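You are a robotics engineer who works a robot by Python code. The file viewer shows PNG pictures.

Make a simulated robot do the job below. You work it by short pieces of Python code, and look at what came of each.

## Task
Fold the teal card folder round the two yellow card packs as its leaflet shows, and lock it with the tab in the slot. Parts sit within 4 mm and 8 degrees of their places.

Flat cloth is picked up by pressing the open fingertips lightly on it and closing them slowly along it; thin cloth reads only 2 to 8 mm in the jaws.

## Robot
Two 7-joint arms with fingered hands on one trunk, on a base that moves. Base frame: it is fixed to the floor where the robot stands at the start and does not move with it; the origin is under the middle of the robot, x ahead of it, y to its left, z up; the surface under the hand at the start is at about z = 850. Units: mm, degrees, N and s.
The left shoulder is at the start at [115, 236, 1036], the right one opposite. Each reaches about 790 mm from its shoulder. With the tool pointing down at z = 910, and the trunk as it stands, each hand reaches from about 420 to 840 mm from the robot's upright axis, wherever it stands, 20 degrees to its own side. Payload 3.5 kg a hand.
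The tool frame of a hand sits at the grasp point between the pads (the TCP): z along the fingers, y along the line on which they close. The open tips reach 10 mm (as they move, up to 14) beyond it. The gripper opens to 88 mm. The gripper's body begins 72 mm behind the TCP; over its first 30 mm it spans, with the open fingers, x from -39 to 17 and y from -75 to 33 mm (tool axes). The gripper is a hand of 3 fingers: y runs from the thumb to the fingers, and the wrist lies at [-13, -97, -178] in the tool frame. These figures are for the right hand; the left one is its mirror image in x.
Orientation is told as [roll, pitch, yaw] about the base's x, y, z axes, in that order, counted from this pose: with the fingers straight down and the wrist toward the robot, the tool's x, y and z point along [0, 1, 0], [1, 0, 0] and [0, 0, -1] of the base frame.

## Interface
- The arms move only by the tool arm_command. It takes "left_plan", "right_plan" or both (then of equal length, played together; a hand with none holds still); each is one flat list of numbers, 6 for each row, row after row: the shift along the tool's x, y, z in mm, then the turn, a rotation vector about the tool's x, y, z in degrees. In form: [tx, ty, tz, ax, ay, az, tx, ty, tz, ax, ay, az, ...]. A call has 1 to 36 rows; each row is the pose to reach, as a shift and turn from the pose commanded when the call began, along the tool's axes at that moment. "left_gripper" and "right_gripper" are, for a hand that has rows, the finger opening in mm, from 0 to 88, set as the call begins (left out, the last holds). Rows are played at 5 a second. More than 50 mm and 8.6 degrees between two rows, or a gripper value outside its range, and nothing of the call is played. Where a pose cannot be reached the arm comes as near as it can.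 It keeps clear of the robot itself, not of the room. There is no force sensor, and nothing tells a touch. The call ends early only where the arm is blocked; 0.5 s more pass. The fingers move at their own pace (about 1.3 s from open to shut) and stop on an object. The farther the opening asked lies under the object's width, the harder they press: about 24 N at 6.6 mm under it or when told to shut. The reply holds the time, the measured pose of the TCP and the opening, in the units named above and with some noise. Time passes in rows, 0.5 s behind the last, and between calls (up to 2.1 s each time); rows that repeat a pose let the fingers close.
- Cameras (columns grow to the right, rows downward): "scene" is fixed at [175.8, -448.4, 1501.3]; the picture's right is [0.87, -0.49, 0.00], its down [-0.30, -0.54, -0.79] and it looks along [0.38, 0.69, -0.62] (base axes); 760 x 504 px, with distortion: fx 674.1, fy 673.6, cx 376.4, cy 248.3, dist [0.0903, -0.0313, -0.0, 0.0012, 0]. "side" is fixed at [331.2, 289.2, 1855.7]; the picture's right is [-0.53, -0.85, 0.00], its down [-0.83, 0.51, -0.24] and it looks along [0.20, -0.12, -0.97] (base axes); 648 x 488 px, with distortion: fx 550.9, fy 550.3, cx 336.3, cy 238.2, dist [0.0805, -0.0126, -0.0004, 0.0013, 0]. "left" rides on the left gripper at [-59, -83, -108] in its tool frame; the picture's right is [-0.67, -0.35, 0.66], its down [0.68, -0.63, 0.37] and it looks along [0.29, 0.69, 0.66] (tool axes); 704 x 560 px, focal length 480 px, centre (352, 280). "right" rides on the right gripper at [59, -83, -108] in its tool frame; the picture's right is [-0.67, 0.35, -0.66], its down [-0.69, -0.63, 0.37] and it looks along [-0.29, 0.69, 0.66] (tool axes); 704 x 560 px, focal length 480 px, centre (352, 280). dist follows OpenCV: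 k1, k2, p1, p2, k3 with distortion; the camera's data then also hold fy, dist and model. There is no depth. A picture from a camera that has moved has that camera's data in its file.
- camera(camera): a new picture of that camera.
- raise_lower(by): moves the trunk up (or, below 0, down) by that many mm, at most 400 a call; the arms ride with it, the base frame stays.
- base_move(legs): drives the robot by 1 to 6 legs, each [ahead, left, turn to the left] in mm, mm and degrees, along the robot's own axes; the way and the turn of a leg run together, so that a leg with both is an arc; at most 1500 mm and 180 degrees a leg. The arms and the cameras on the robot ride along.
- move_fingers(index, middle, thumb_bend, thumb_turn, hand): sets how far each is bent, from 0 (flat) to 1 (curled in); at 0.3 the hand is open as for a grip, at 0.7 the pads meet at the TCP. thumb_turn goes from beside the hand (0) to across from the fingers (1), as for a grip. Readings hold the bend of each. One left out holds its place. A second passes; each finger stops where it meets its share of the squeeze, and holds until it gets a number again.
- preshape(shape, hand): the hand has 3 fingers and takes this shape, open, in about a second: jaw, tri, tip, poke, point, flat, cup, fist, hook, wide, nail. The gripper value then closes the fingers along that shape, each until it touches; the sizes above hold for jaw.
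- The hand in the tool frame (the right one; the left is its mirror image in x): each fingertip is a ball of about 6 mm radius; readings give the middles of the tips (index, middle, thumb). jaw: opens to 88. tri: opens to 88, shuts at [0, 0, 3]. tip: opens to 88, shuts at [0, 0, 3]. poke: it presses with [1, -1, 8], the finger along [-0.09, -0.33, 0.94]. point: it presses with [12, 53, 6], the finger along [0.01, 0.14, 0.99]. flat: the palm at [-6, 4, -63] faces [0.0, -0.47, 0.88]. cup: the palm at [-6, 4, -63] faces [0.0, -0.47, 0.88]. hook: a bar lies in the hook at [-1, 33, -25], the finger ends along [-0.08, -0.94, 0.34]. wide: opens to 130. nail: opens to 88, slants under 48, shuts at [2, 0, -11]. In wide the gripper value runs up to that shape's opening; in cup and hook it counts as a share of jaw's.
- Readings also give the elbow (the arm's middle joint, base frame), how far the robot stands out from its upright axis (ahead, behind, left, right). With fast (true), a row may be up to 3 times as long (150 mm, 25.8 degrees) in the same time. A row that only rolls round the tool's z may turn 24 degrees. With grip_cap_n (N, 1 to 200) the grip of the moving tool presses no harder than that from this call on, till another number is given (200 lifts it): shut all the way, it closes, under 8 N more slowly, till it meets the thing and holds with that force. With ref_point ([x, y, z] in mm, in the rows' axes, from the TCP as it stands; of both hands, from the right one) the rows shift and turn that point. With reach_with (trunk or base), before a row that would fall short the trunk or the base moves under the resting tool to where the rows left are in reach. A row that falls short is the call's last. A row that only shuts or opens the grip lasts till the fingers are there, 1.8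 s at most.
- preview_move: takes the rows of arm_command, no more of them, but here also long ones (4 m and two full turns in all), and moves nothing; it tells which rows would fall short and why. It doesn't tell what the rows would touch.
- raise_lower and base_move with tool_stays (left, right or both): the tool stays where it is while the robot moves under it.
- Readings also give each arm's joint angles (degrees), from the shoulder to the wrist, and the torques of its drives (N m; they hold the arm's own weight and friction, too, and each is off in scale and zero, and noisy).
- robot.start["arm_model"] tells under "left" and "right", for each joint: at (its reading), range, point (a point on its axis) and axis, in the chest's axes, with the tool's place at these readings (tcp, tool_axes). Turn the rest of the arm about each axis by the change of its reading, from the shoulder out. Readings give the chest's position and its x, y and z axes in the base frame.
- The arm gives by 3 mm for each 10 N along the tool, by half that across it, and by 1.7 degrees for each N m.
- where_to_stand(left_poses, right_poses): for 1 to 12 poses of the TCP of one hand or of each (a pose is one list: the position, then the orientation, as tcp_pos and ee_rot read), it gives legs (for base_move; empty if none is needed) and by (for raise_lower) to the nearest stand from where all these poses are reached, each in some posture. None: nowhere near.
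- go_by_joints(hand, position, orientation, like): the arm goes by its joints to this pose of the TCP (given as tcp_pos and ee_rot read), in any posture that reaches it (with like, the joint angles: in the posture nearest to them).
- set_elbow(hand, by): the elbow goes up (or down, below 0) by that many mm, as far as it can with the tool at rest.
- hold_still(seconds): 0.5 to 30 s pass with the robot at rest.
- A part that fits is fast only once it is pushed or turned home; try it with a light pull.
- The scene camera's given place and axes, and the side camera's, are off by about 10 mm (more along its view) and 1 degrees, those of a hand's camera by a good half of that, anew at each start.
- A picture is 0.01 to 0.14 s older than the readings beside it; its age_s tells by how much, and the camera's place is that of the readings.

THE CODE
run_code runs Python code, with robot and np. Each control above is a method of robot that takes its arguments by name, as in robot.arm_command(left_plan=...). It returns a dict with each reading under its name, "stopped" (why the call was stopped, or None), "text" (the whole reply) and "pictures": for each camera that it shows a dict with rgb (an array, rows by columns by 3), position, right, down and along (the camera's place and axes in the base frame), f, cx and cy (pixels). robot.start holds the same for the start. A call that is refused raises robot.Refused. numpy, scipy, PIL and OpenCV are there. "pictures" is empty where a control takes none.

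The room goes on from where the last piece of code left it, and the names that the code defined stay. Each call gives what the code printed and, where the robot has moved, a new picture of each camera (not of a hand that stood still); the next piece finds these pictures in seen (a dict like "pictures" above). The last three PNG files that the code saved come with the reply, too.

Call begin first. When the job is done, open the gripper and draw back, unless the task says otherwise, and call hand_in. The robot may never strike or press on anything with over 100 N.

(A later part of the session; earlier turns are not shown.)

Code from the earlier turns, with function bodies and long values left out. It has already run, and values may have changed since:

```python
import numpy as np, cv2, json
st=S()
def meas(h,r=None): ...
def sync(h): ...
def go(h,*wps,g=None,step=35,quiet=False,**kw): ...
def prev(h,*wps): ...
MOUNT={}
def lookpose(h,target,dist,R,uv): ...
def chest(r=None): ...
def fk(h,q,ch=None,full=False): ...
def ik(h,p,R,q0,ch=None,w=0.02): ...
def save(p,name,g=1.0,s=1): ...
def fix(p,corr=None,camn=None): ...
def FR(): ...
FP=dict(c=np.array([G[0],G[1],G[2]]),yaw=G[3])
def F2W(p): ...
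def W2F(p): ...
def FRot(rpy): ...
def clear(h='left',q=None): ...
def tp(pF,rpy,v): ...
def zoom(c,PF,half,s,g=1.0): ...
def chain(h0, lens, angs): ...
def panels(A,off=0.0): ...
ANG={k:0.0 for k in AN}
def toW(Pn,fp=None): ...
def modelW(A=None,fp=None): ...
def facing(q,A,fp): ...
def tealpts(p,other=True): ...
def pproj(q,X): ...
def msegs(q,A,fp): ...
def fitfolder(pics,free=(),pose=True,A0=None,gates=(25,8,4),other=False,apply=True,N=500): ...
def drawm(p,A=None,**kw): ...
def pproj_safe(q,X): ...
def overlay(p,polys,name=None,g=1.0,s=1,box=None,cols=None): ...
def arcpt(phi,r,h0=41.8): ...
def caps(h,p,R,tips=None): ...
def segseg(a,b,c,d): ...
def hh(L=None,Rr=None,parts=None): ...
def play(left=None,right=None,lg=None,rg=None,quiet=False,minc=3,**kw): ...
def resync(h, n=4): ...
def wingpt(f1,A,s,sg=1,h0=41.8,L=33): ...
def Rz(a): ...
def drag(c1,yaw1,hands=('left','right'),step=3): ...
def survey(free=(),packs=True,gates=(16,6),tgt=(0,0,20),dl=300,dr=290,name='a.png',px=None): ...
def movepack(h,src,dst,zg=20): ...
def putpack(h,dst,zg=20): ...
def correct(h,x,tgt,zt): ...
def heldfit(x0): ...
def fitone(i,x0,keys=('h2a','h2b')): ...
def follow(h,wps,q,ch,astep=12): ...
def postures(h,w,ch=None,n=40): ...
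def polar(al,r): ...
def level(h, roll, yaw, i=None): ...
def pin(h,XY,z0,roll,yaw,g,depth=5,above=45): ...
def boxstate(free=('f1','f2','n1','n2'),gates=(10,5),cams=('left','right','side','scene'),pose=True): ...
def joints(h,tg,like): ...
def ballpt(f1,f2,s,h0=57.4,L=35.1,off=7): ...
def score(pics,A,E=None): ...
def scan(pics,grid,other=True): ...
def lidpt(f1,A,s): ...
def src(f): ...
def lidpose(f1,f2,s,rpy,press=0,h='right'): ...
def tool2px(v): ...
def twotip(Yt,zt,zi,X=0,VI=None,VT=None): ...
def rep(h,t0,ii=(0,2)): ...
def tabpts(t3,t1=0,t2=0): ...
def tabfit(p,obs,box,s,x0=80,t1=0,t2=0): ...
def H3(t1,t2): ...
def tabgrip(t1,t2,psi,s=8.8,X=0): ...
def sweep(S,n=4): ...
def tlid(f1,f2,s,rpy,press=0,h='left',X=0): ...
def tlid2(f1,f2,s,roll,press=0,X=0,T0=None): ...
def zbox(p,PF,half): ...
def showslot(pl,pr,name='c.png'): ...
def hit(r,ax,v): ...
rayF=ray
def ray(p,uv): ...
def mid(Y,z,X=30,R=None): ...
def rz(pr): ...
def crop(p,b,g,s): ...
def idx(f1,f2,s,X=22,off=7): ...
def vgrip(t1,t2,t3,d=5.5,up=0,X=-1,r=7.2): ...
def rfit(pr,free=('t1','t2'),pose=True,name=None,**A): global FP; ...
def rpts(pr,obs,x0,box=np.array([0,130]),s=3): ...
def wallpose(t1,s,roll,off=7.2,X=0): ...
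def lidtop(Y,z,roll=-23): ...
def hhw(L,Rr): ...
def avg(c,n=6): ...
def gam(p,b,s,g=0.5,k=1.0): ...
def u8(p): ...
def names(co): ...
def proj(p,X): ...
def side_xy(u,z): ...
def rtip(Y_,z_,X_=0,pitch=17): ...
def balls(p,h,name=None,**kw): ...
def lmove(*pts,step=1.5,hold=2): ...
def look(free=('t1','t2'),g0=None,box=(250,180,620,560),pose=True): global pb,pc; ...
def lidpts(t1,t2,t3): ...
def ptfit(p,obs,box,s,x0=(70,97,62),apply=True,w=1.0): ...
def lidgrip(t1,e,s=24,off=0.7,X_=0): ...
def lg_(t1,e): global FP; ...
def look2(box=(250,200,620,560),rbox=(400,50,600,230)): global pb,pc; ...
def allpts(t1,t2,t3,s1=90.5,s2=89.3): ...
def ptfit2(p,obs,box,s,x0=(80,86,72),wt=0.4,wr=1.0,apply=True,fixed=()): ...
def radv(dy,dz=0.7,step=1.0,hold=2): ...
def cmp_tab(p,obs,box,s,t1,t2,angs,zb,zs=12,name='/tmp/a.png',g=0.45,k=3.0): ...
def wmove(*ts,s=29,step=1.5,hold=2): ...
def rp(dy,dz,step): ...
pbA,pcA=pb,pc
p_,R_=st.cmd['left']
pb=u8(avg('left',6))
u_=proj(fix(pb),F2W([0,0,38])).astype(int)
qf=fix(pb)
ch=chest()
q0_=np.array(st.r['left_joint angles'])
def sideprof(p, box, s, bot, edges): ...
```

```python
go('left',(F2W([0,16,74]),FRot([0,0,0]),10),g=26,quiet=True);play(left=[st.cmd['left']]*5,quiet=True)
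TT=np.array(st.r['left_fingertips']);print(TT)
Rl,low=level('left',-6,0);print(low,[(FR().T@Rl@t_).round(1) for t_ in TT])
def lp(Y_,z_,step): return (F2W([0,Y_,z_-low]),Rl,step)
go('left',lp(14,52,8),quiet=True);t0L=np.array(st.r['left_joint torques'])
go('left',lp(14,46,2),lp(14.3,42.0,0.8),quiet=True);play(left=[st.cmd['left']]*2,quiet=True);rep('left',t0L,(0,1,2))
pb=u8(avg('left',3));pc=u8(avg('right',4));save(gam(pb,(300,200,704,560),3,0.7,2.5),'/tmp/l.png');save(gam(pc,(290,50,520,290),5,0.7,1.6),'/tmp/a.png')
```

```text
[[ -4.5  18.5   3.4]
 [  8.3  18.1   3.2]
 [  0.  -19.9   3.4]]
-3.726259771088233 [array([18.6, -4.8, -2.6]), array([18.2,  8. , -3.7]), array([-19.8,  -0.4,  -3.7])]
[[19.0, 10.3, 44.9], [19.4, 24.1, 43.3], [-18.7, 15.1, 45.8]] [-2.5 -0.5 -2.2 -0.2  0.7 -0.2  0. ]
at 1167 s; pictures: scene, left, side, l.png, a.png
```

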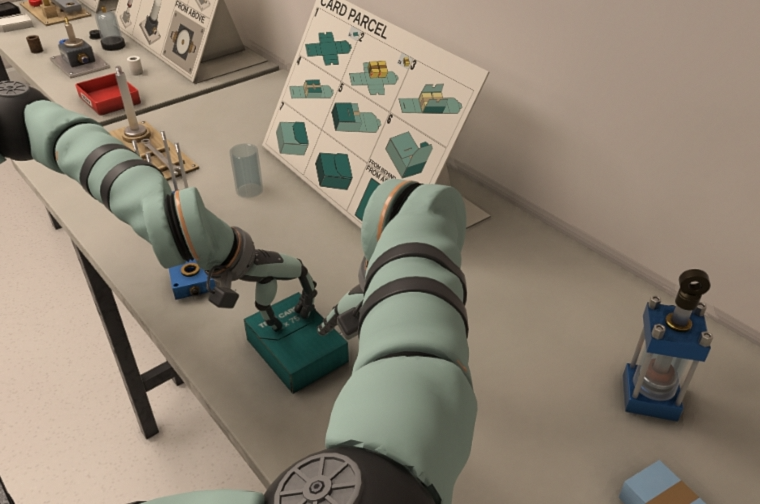

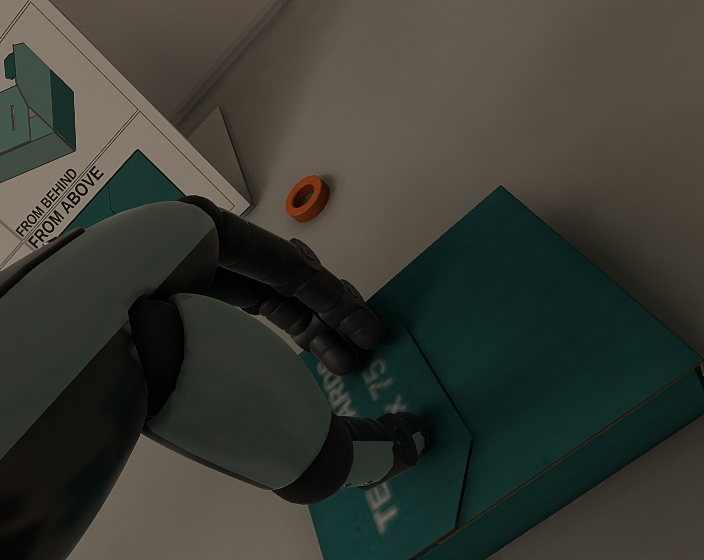

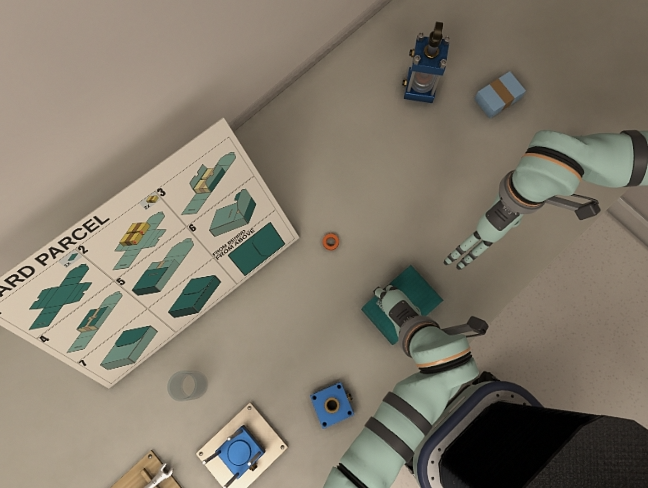

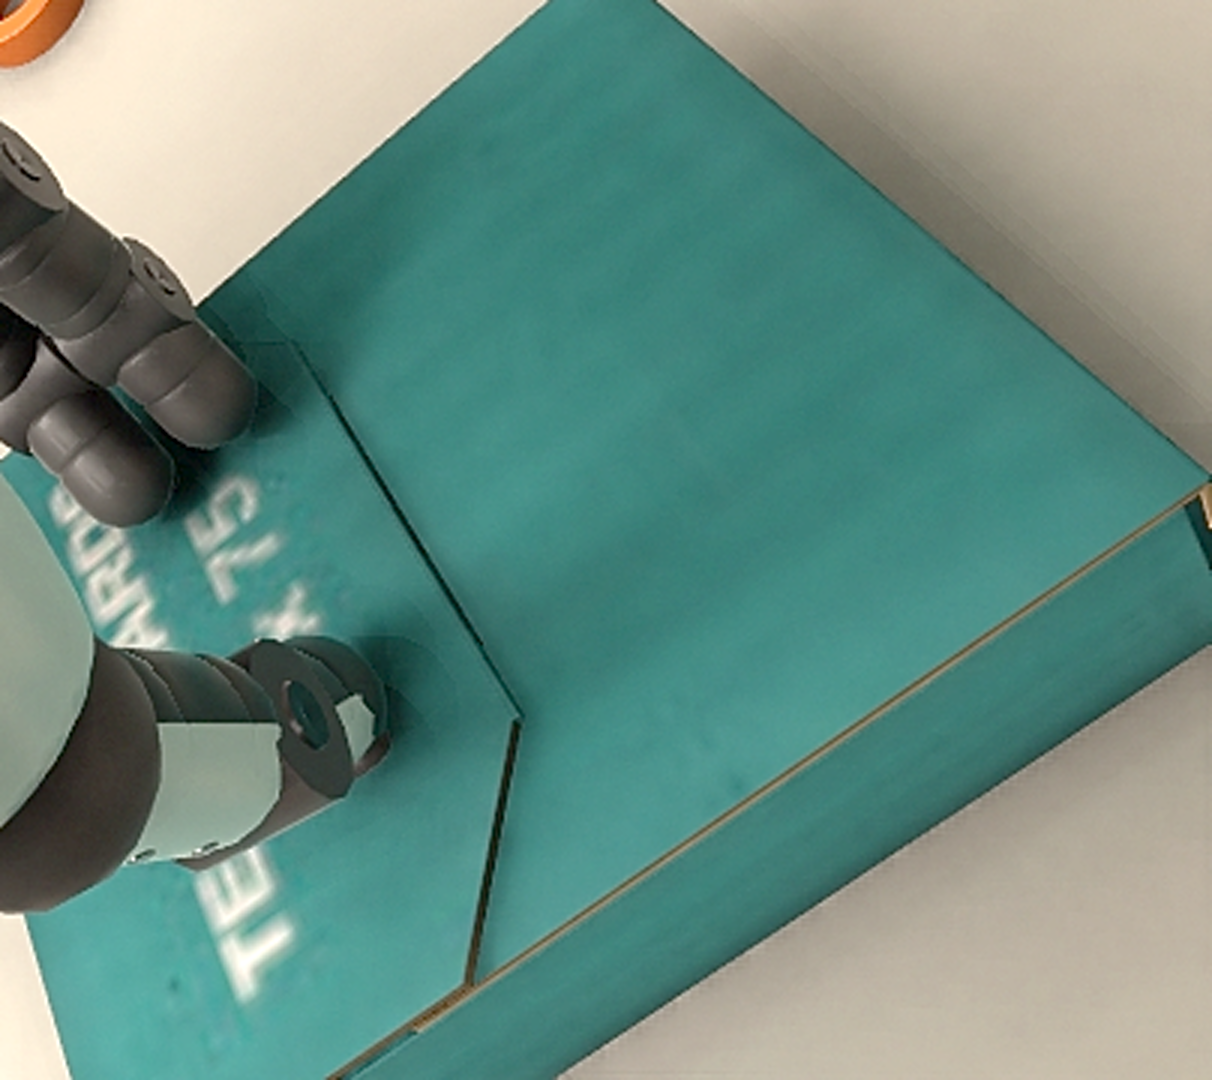

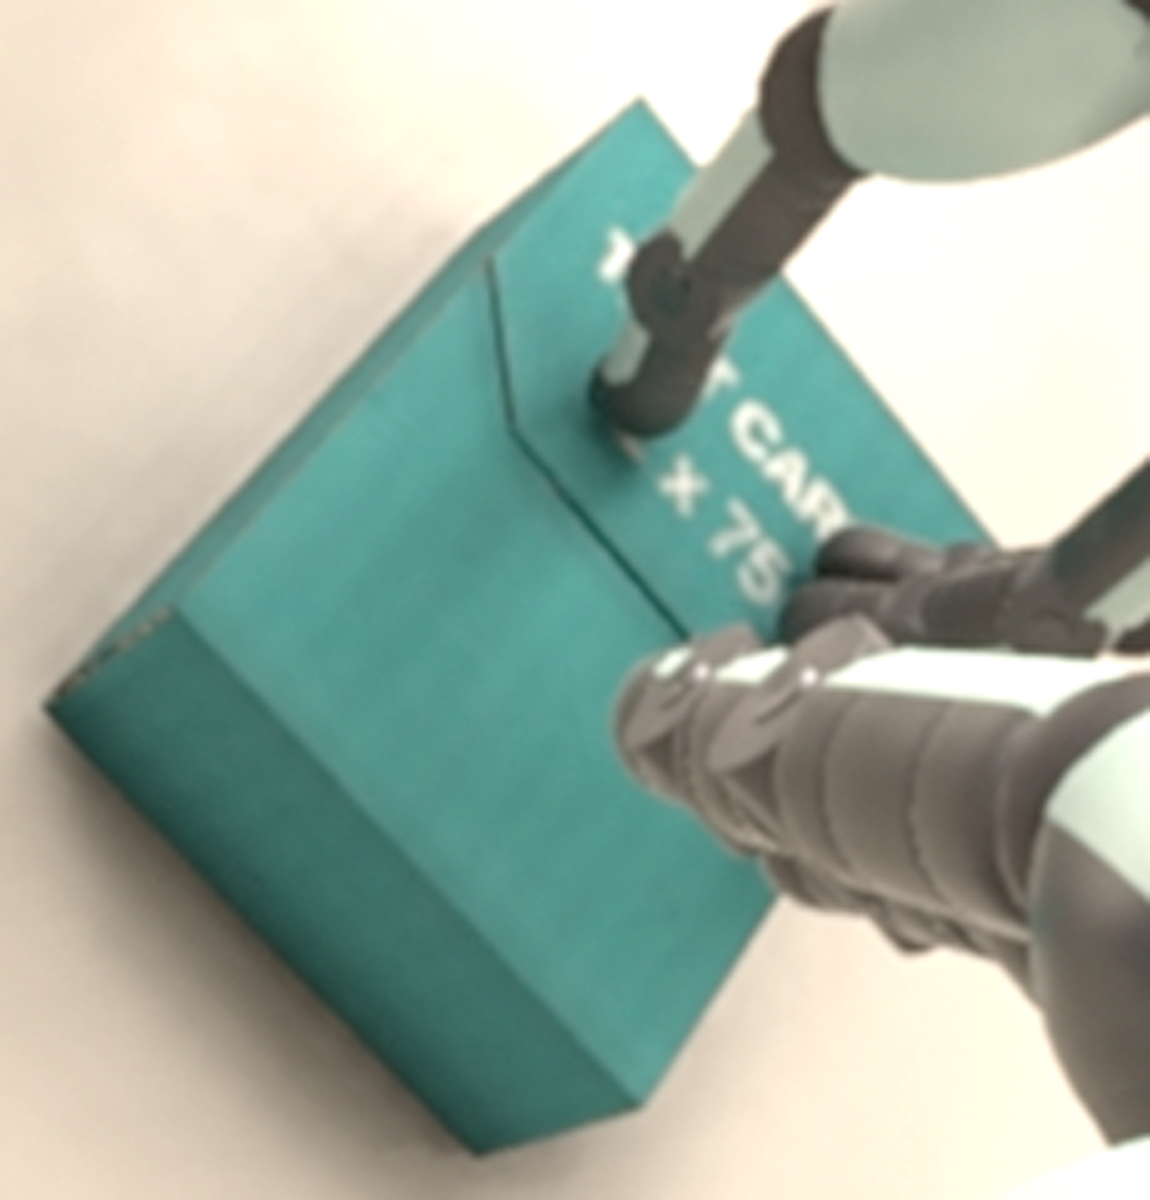

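```python
ims=[]
for Y_,z_ in ((14.8,43.6),(15.8,44.6),(16.5,45.6),(17,47.5)):
    go('left',lp(Y_,z_,0.4),quiet=True);ims.append(gam(avg('left',2),(380,300,520,480),3.4,0.6,2.6))
go('left',lp(17,56,2),quiet=True);play(left=[st.cmd['left']]*2,quiet=True)
save(np.hstack(ims),'/tmp/s.png')
pb=u8(avg('left',3));pc=u8(avg('right',4));save(gam(pb,(300,200,704,560),3,0.7,2.5),'/tmp/l.png');save(gam(pc,(290,50,520,290),5,0.7,1.6),'/tmp/a.png')
```

```text
at 1174 s; pictures: scene, left, side, s.png, l.png, a.png
```

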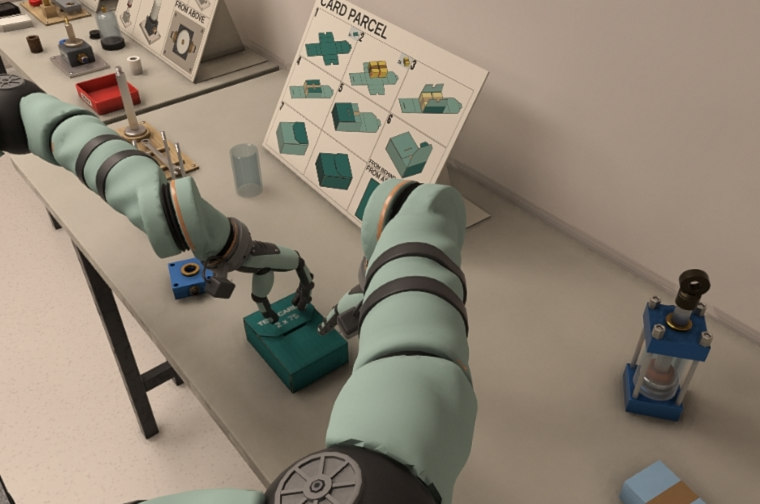

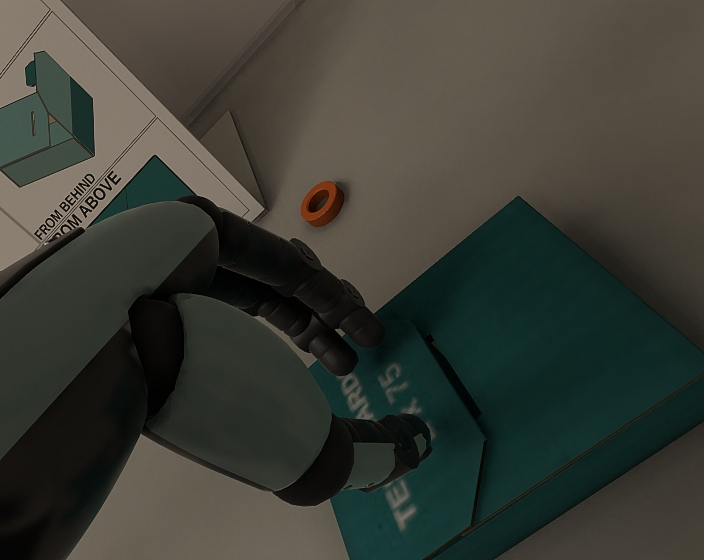

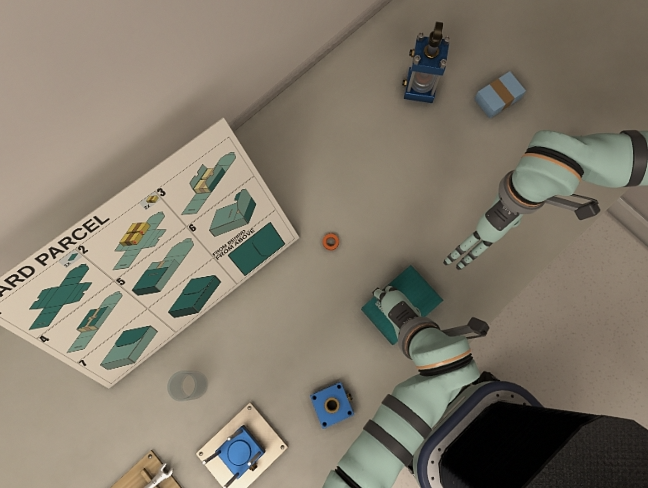

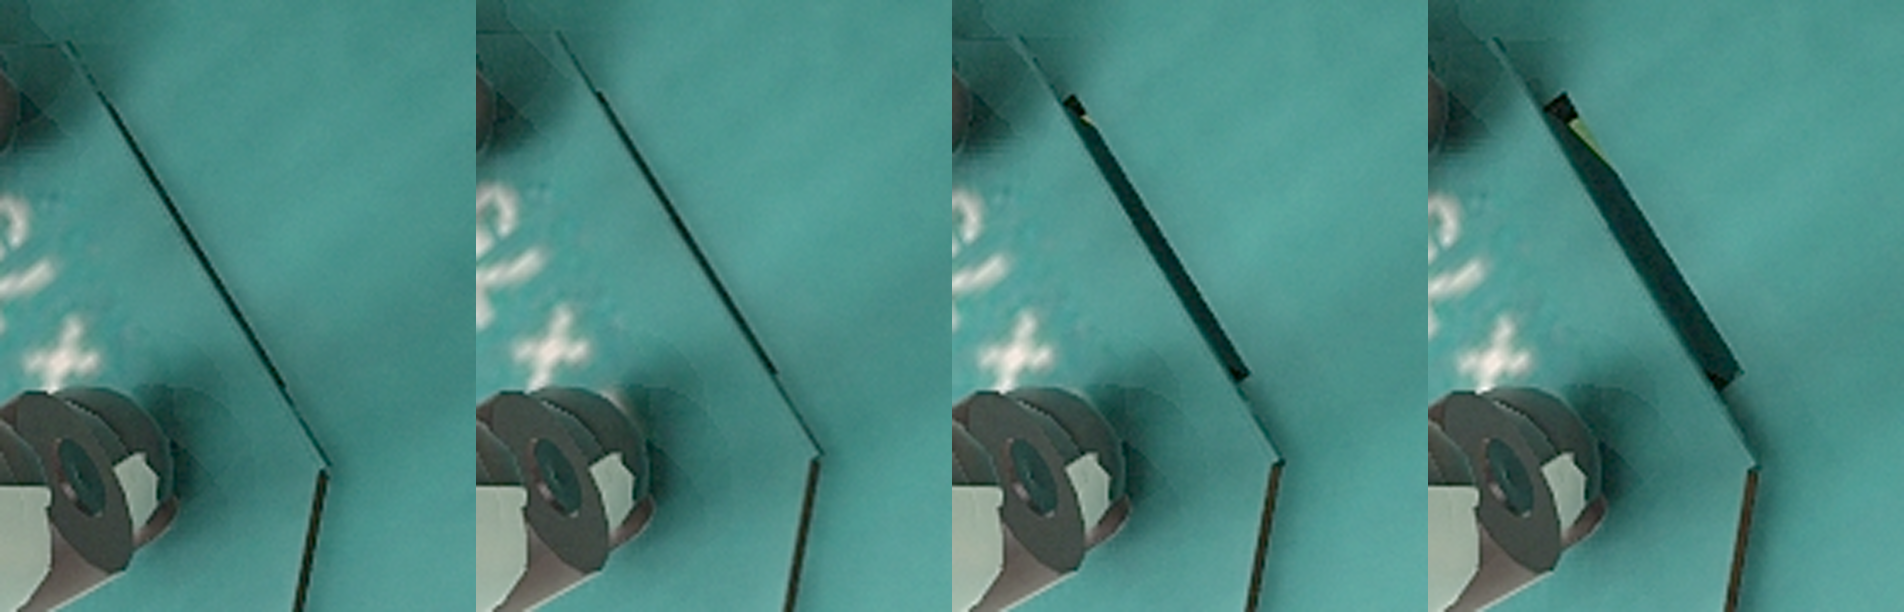

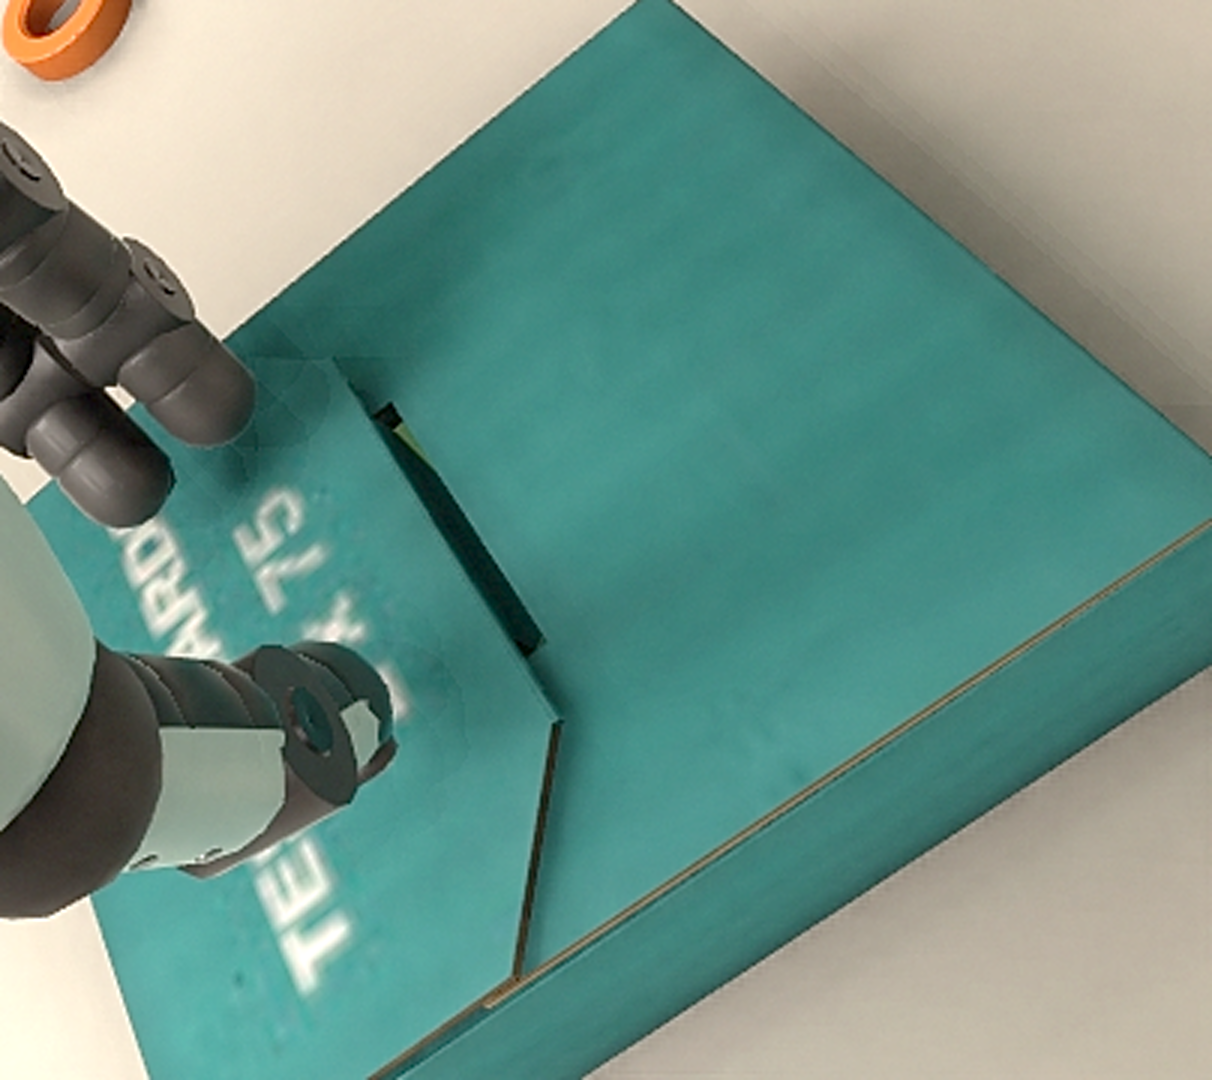

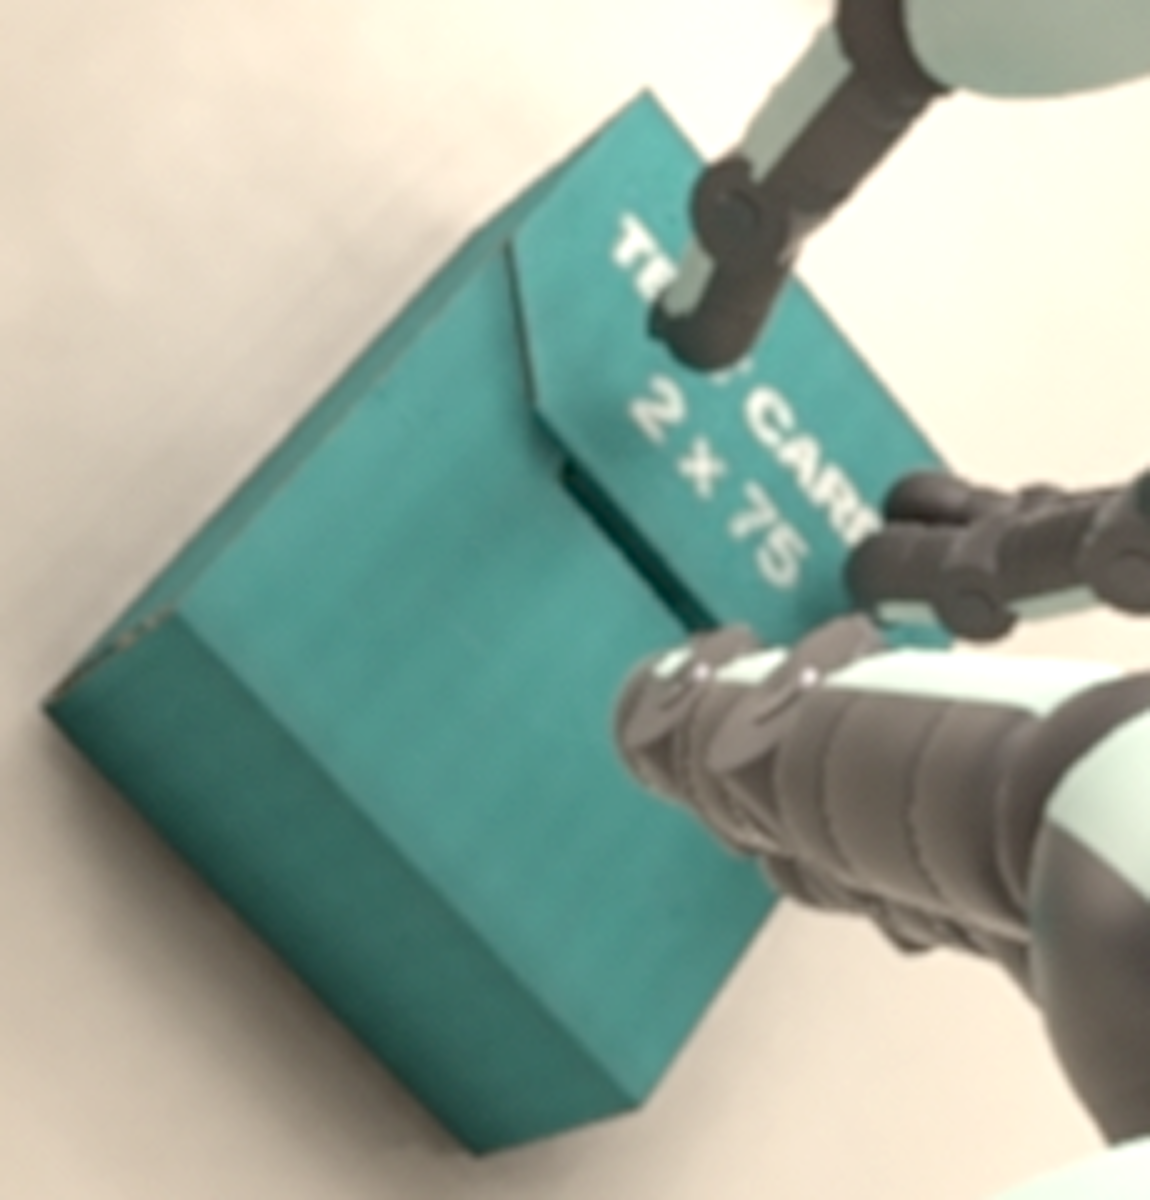

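```python
go('left',lp(30,110,12),quiet=True)
ch=chest();wv=(F2W([55,-135,52]),FRot([0,-38,90]))
print(follow('right',[(F2W([30,-160,110]),FRot([0,-10,90])),wv],np.array(st.r['right_joint angles']),ch),[W2F(wv[0]+wv[1]@np.array(t_)).round() for t_ in list(st.r['right_fingertips'])+[[59,-83,-108],[-13,-97,-178]]],hh(None,wv))
q_,e_=ik('right',*wv,np.array(st.r['right_joint angles']),ch);print([W2F(v_).round() for v_ in fk('right',q_,ch,True)[2]])
prev('right',(F2W([30,-160,110]),FRot([0,-10,90])),wv);
```

```text
[([86, 62, -75, 77, -63, 72, 92], np.float64(0.0)), ([68, 48, -61, 56, -46, 78, 62], np.float64(0.0))] [array([ 46., -83., 116.]), array([ 64., -75., 121.]), array([  55., -173.,   20.]), array([  -4., -267.,   86.]), array([  68., -321.,  133.])] (92, 'idx', 'mid')
[array([-475., -189.,  269.]), array([-453., -252.,  278.]), array([-383., -303.,  250.]), array([-204., -397.,  185.]), array([-111., -391.,  163.]), array([  68., -321.,  132.]), array([  68., -268.,  118.])]
every row is in reach
right fingertips at the last pose, as now bent (base frame): [[429.0, 50.0, 968.0], [445.0, 61.0, 972.0], [451.0, -38.0, 872.0]]
at 1175 s; pictures: scene, left, side
```

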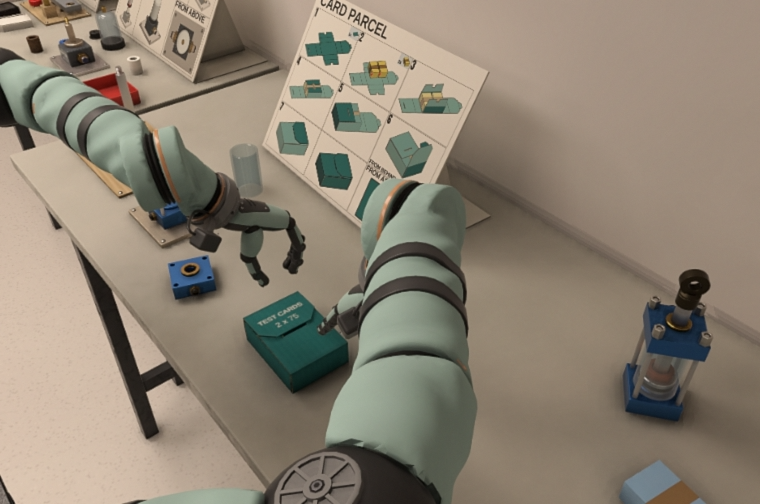

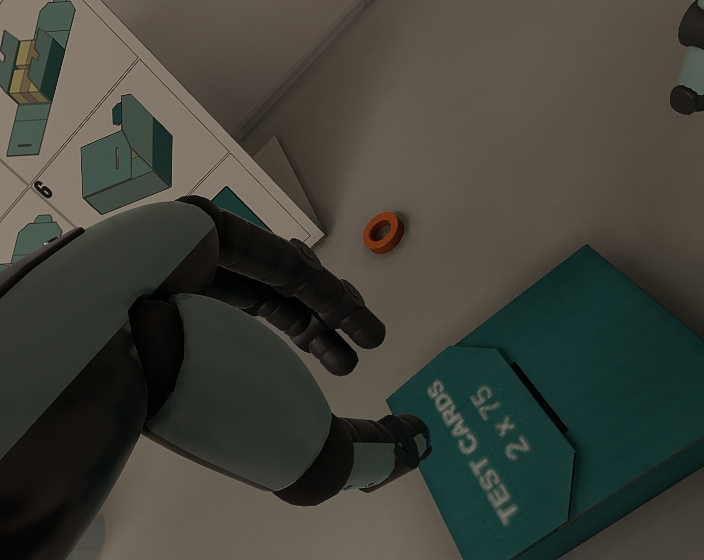

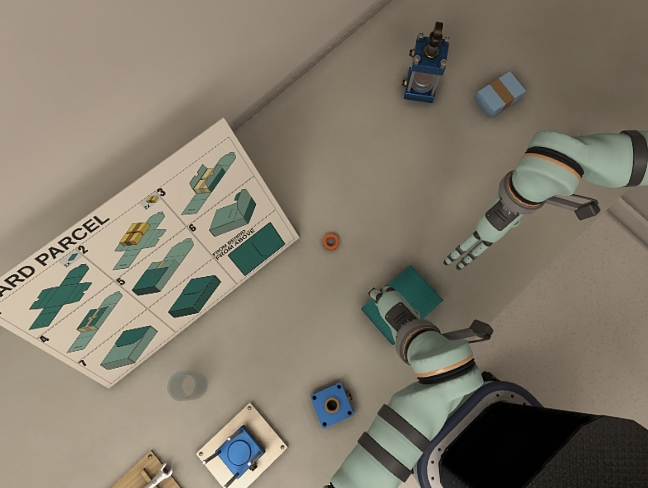

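```python
wv=(F2W([0,-130,58]),FRot([0,-36,90]))
go('right',(F2W([0,-160,115]),FRot([0,-10,90])),(wv[0]+[0,0,25],wv[1]),wv+(10,),quiet=True);play(right=[st.cmd['right']]*2,quiet=True)
pc=u8(avg('right',8));u_=proj(fix(pc),F2W([0,0,25])).astype(int);print(u_,W2F(fix(pc)['position']))
bx=(u_[0]-125,u_[1]-125,u_[0]+125,u_[1]+125);print(bx);save(gam(pc,bx,5,0.6,2.0),'/tmp/a.png')
```

```text
[278 298] [ -56.4 -265.8   96.3]
(np.int64(153), np.int64(173), np.int64(403), np.int64(423))
at 1179 s; pictures: scene, right, side, a.png
```

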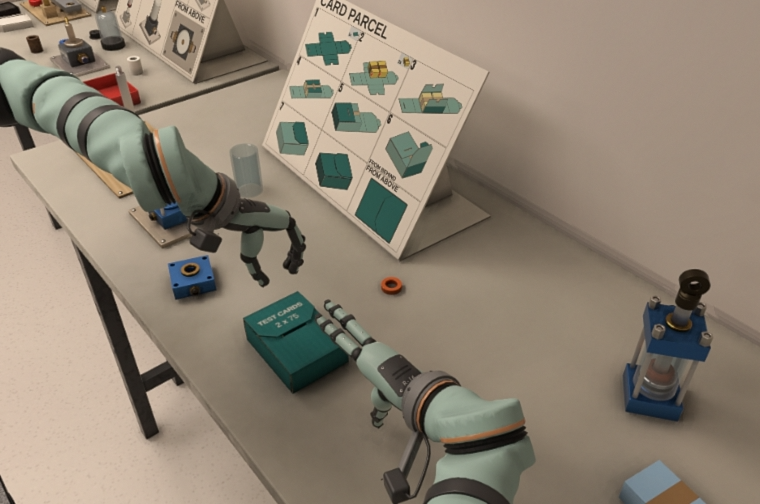

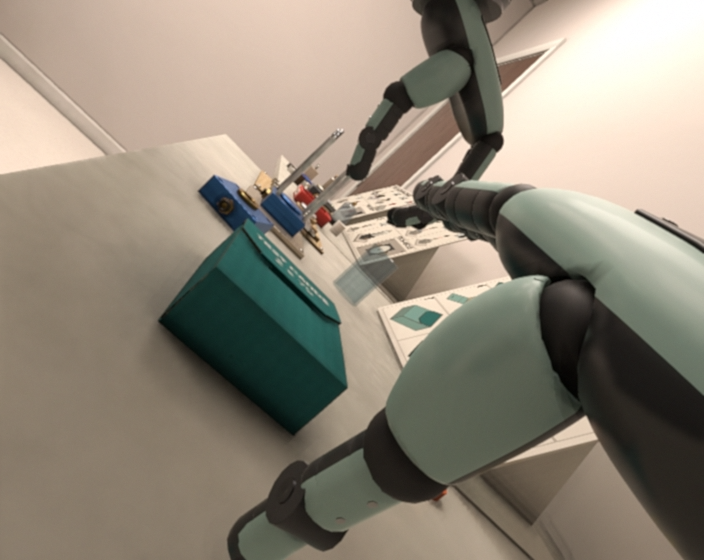

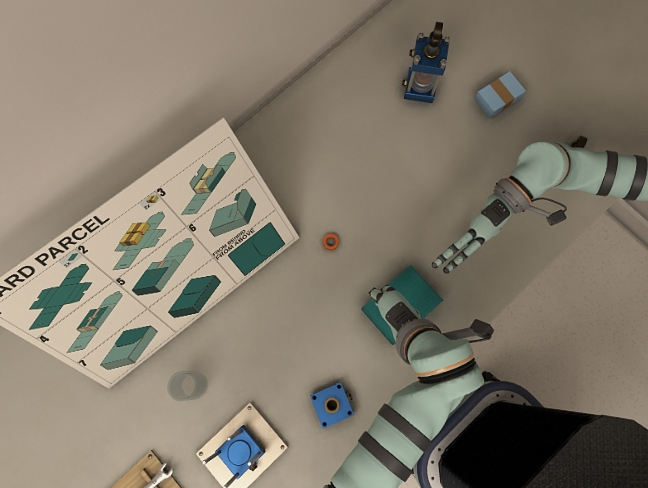

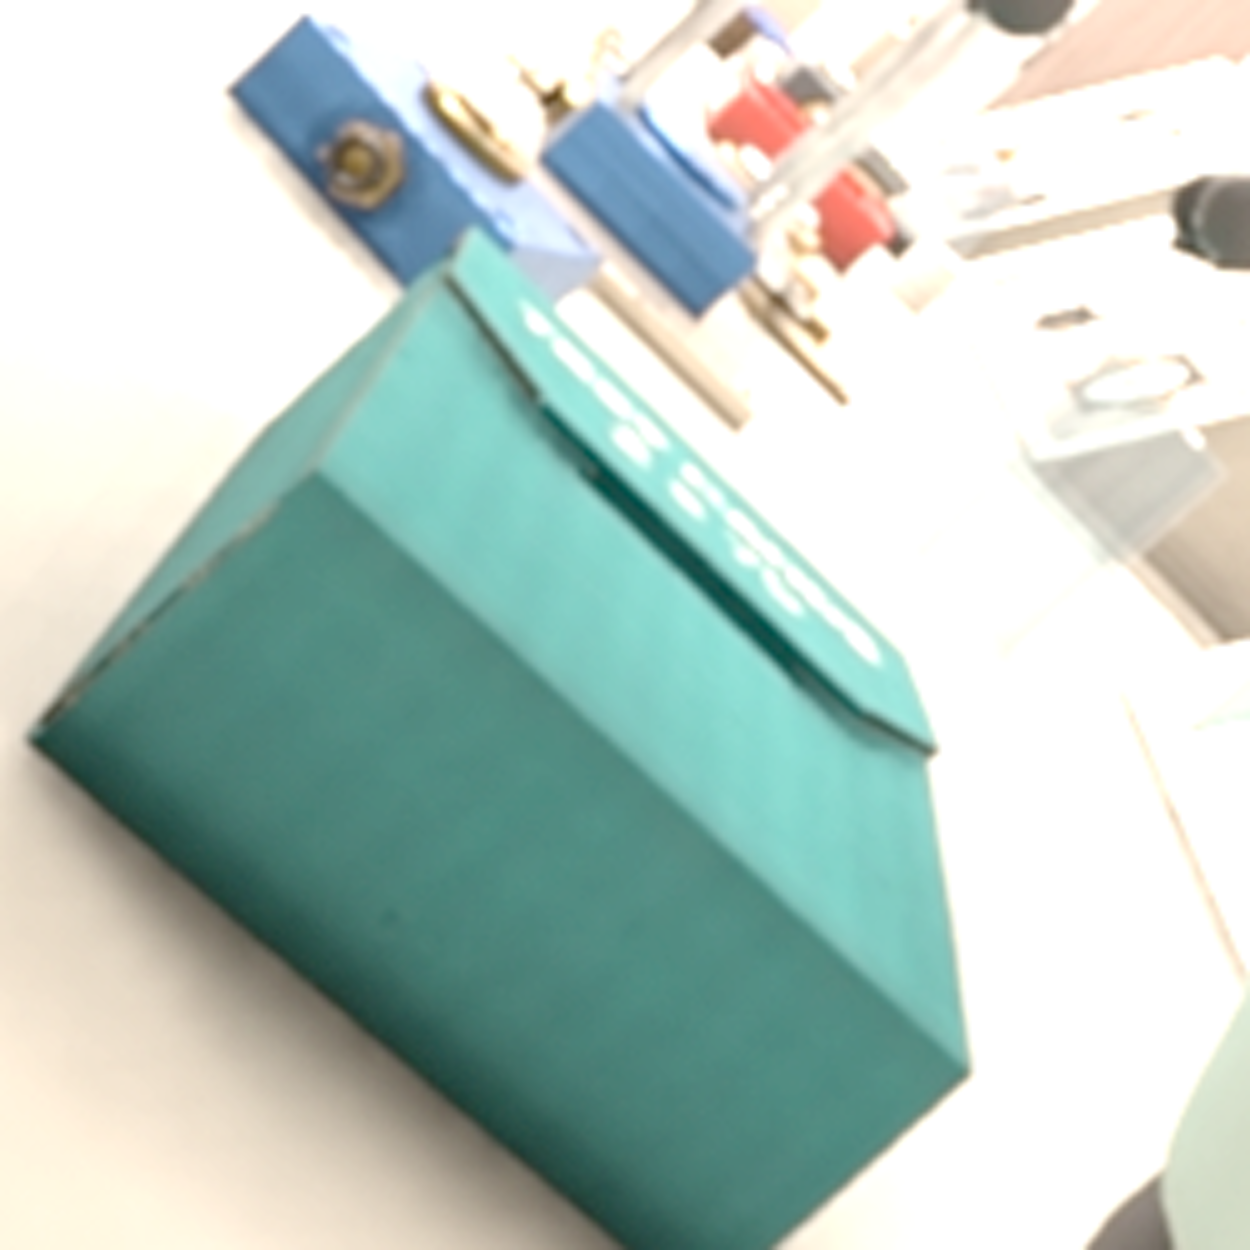

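```python
r=robot.hold_still(seconds=0.5)
print(r['text'][:2500])
import inspect
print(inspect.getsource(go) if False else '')
print(FP, ANG)
```

```text
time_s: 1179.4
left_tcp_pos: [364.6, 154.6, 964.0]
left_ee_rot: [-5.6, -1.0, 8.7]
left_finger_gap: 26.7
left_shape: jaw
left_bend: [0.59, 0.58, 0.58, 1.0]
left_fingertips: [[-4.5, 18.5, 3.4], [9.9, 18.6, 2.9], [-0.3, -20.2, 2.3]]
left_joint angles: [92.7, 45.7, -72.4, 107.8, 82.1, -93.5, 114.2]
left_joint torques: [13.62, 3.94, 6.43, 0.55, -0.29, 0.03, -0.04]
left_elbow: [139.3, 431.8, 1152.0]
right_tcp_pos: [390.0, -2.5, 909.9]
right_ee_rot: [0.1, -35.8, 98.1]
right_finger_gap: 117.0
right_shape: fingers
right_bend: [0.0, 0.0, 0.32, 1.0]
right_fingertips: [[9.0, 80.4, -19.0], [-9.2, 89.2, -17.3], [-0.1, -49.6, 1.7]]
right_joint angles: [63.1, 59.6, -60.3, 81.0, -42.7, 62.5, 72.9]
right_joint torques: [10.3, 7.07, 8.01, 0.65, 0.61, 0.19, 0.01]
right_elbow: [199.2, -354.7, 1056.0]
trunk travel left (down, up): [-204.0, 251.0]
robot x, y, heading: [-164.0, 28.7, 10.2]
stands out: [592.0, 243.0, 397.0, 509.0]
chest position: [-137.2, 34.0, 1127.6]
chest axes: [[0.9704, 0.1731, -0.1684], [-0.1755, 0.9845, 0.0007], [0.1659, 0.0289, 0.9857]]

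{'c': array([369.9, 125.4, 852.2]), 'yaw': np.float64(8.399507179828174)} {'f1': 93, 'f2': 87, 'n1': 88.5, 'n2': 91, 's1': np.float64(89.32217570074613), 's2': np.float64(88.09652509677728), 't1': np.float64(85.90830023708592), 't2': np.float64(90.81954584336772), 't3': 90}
at 1179 s; pictures: scene, side
```

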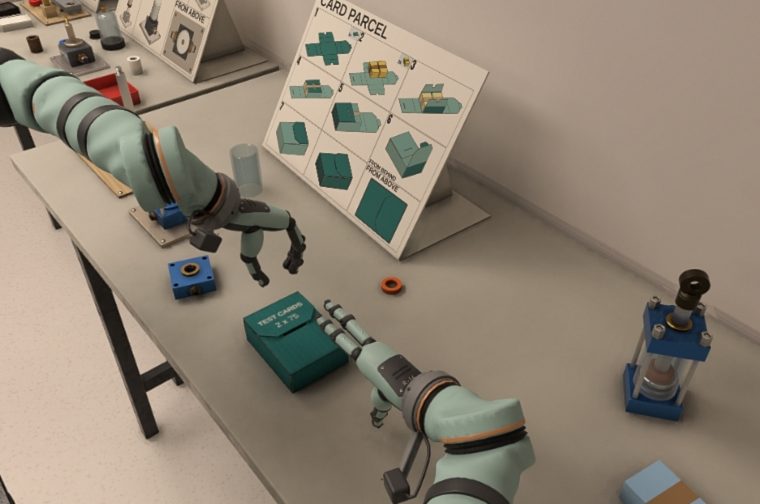

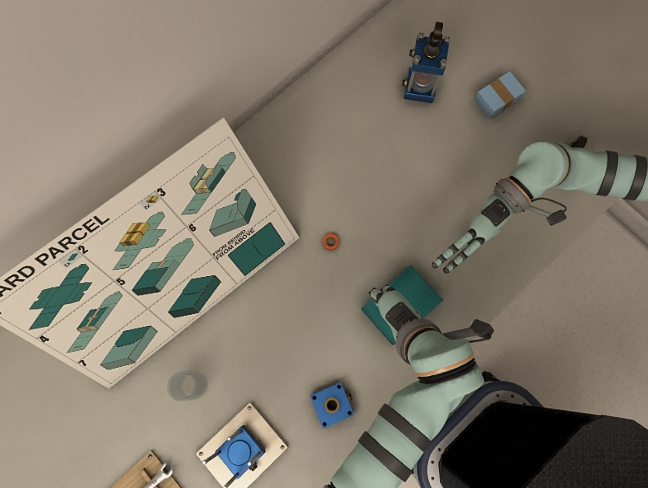

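```python
sync()
print(st.keys() if isinstance(st,dict) else type(st))
go('right',(F2W([0,-150,100]),FRot([0,-36,90])),(F2W([0,-180,150]),FRot([0,-25,90])))
print(meas('right') if False else '')
```

```text
Traceback (most recent call last):
  File "code234", line 1, in <module>
    sync()
    ~~~~^^
TypeError: sync() missing 1 required positional argument: 'h'
at 1179 s; pictures: none, as the robot has not moved
```

```python
import inspect
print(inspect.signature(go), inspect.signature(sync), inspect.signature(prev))
r=go('right',(F2W([0,-150,100]),FRot([0,-36,90])),(F2W([0,-180,150]),FRot([0,-25,90])))
```

```text
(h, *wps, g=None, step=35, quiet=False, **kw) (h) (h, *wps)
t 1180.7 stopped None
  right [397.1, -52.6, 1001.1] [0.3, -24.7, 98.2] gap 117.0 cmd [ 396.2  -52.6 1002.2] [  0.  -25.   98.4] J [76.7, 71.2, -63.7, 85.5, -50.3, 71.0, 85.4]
at 1181 s; pictures: scene, right, side
```

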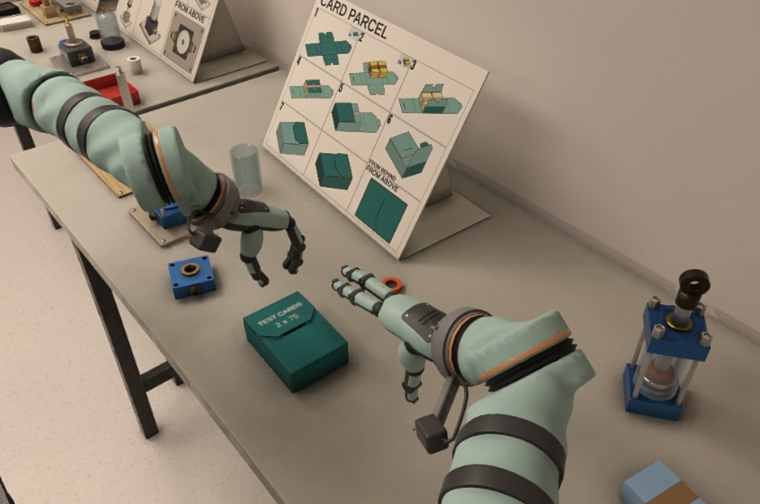

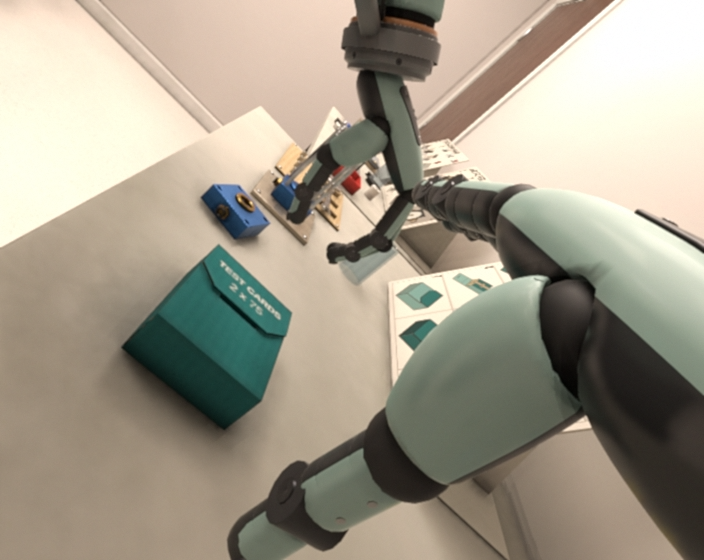

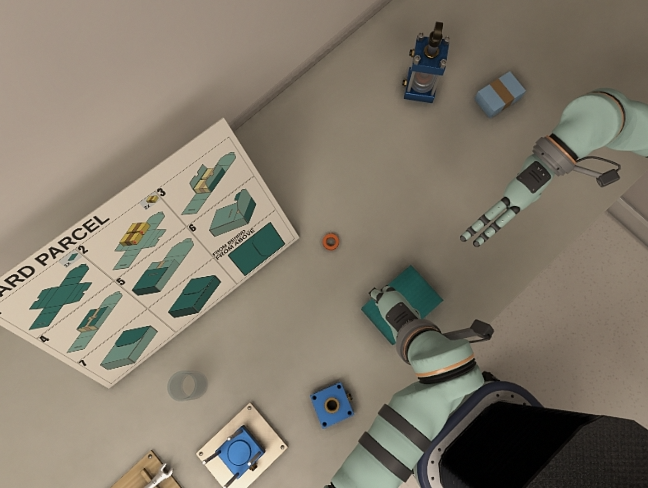

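```python
r=robot.preshape(shape='jaw',hand='right')
print(r['stopped'], r['right_finger_gap'])
sync('left')
r=go('left',(F2W([0,45,170]),FRot([0,0,0])),g=88)
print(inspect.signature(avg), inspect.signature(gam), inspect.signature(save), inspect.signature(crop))
```

```text
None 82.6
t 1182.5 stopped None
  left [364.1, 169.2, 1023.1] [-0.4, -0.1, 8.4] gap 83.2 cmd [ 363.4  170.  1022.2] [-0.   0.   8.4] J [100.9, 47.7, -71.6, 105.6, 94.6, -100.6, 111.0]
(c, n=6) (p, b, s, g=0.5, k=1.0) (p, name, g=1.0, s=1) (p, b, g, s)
at 1182 s; pictures: scene, right, left, side
```

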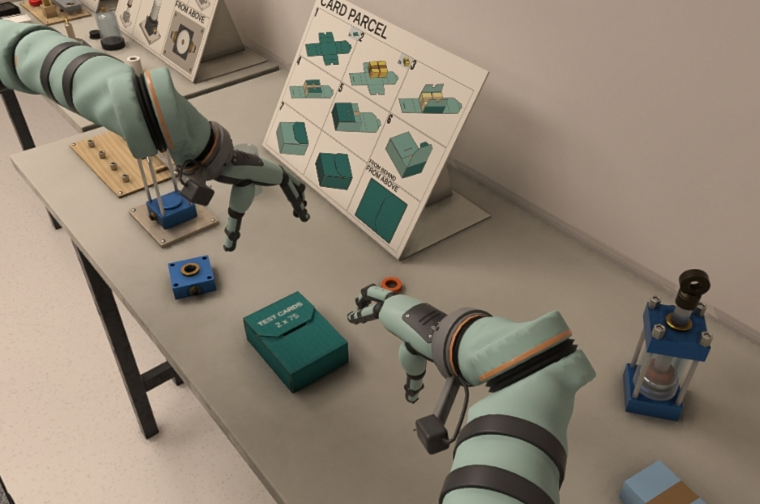

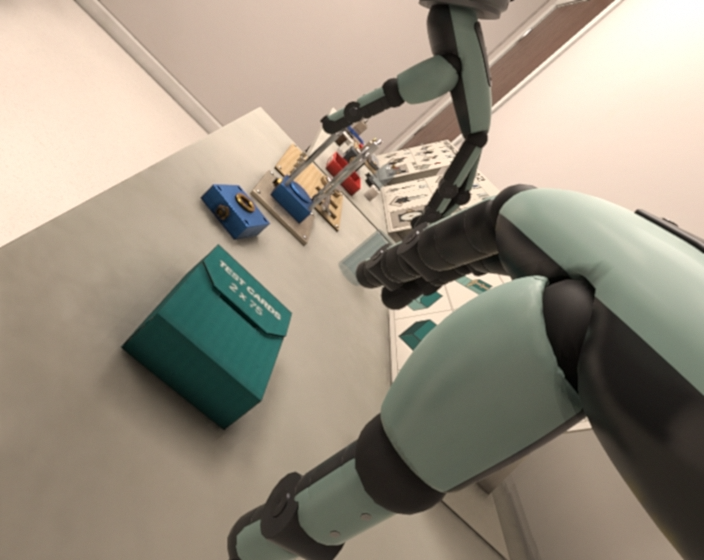

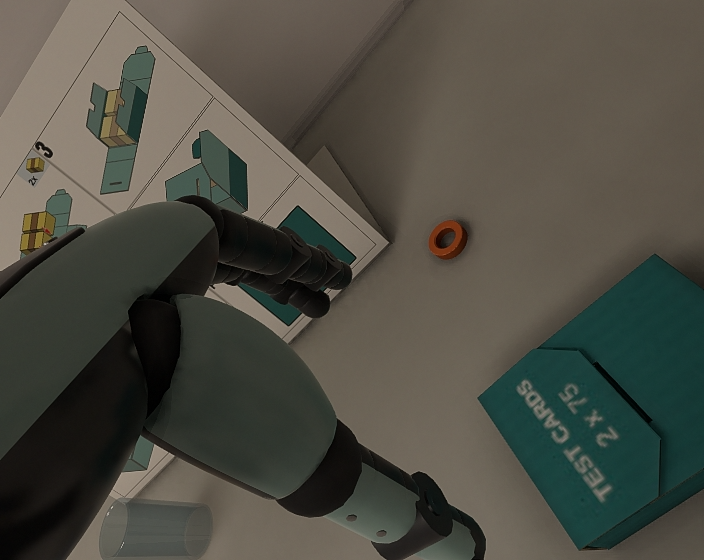

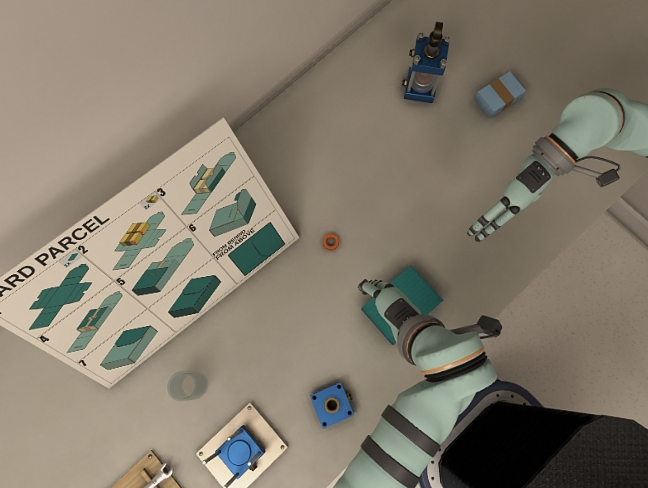

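```python
pa=avg('right',5); pl0=avg('left',5)
robot.hold_still(seconds=20)
pb=avg('right',5); pl1=avg('left',5); ps=avg('scene',6)
from PIL import Image
def z_(p,b,s,g=0.6):
    a=np.clip(np.asarray(p['rgb'],float)/255,0,1)[b[1]:b[3],b[0]:b[2]]**g
    return Image.fromarray((a*255).astype(np.uint8)).resize(((b[2]-b[0])*s,(b[3]-b[1])*s),Image.BICUBIC)
z_(pb,(110,230,310,440),5).save('fin_r.png')
z_(pl1,(460,240,704,560),3,0.5).save('fin_l.png')
z_(ps,(230,100,450,400),4).save('fin_s.png')
d=np.abs(np.asarray(pa['rgb'],float)-np.asarray(pb['rgb'],float))[230:440,110:310].mean(2); print(d.mean(), d.max())
d=np.abs(np.asarray(pl0['rgb'],float)-np.asarray(pl1['rgb'],float))[240:560,460:704].mean(2); print(d.mean(), d.max())
```

```text
1.7239873015873017 5.1333333333333355
1.5682351434426227 7.733333333333333
at 1206 s; pictures: scene, side, fin_r.png, fin_l.png, fin_s.png
```

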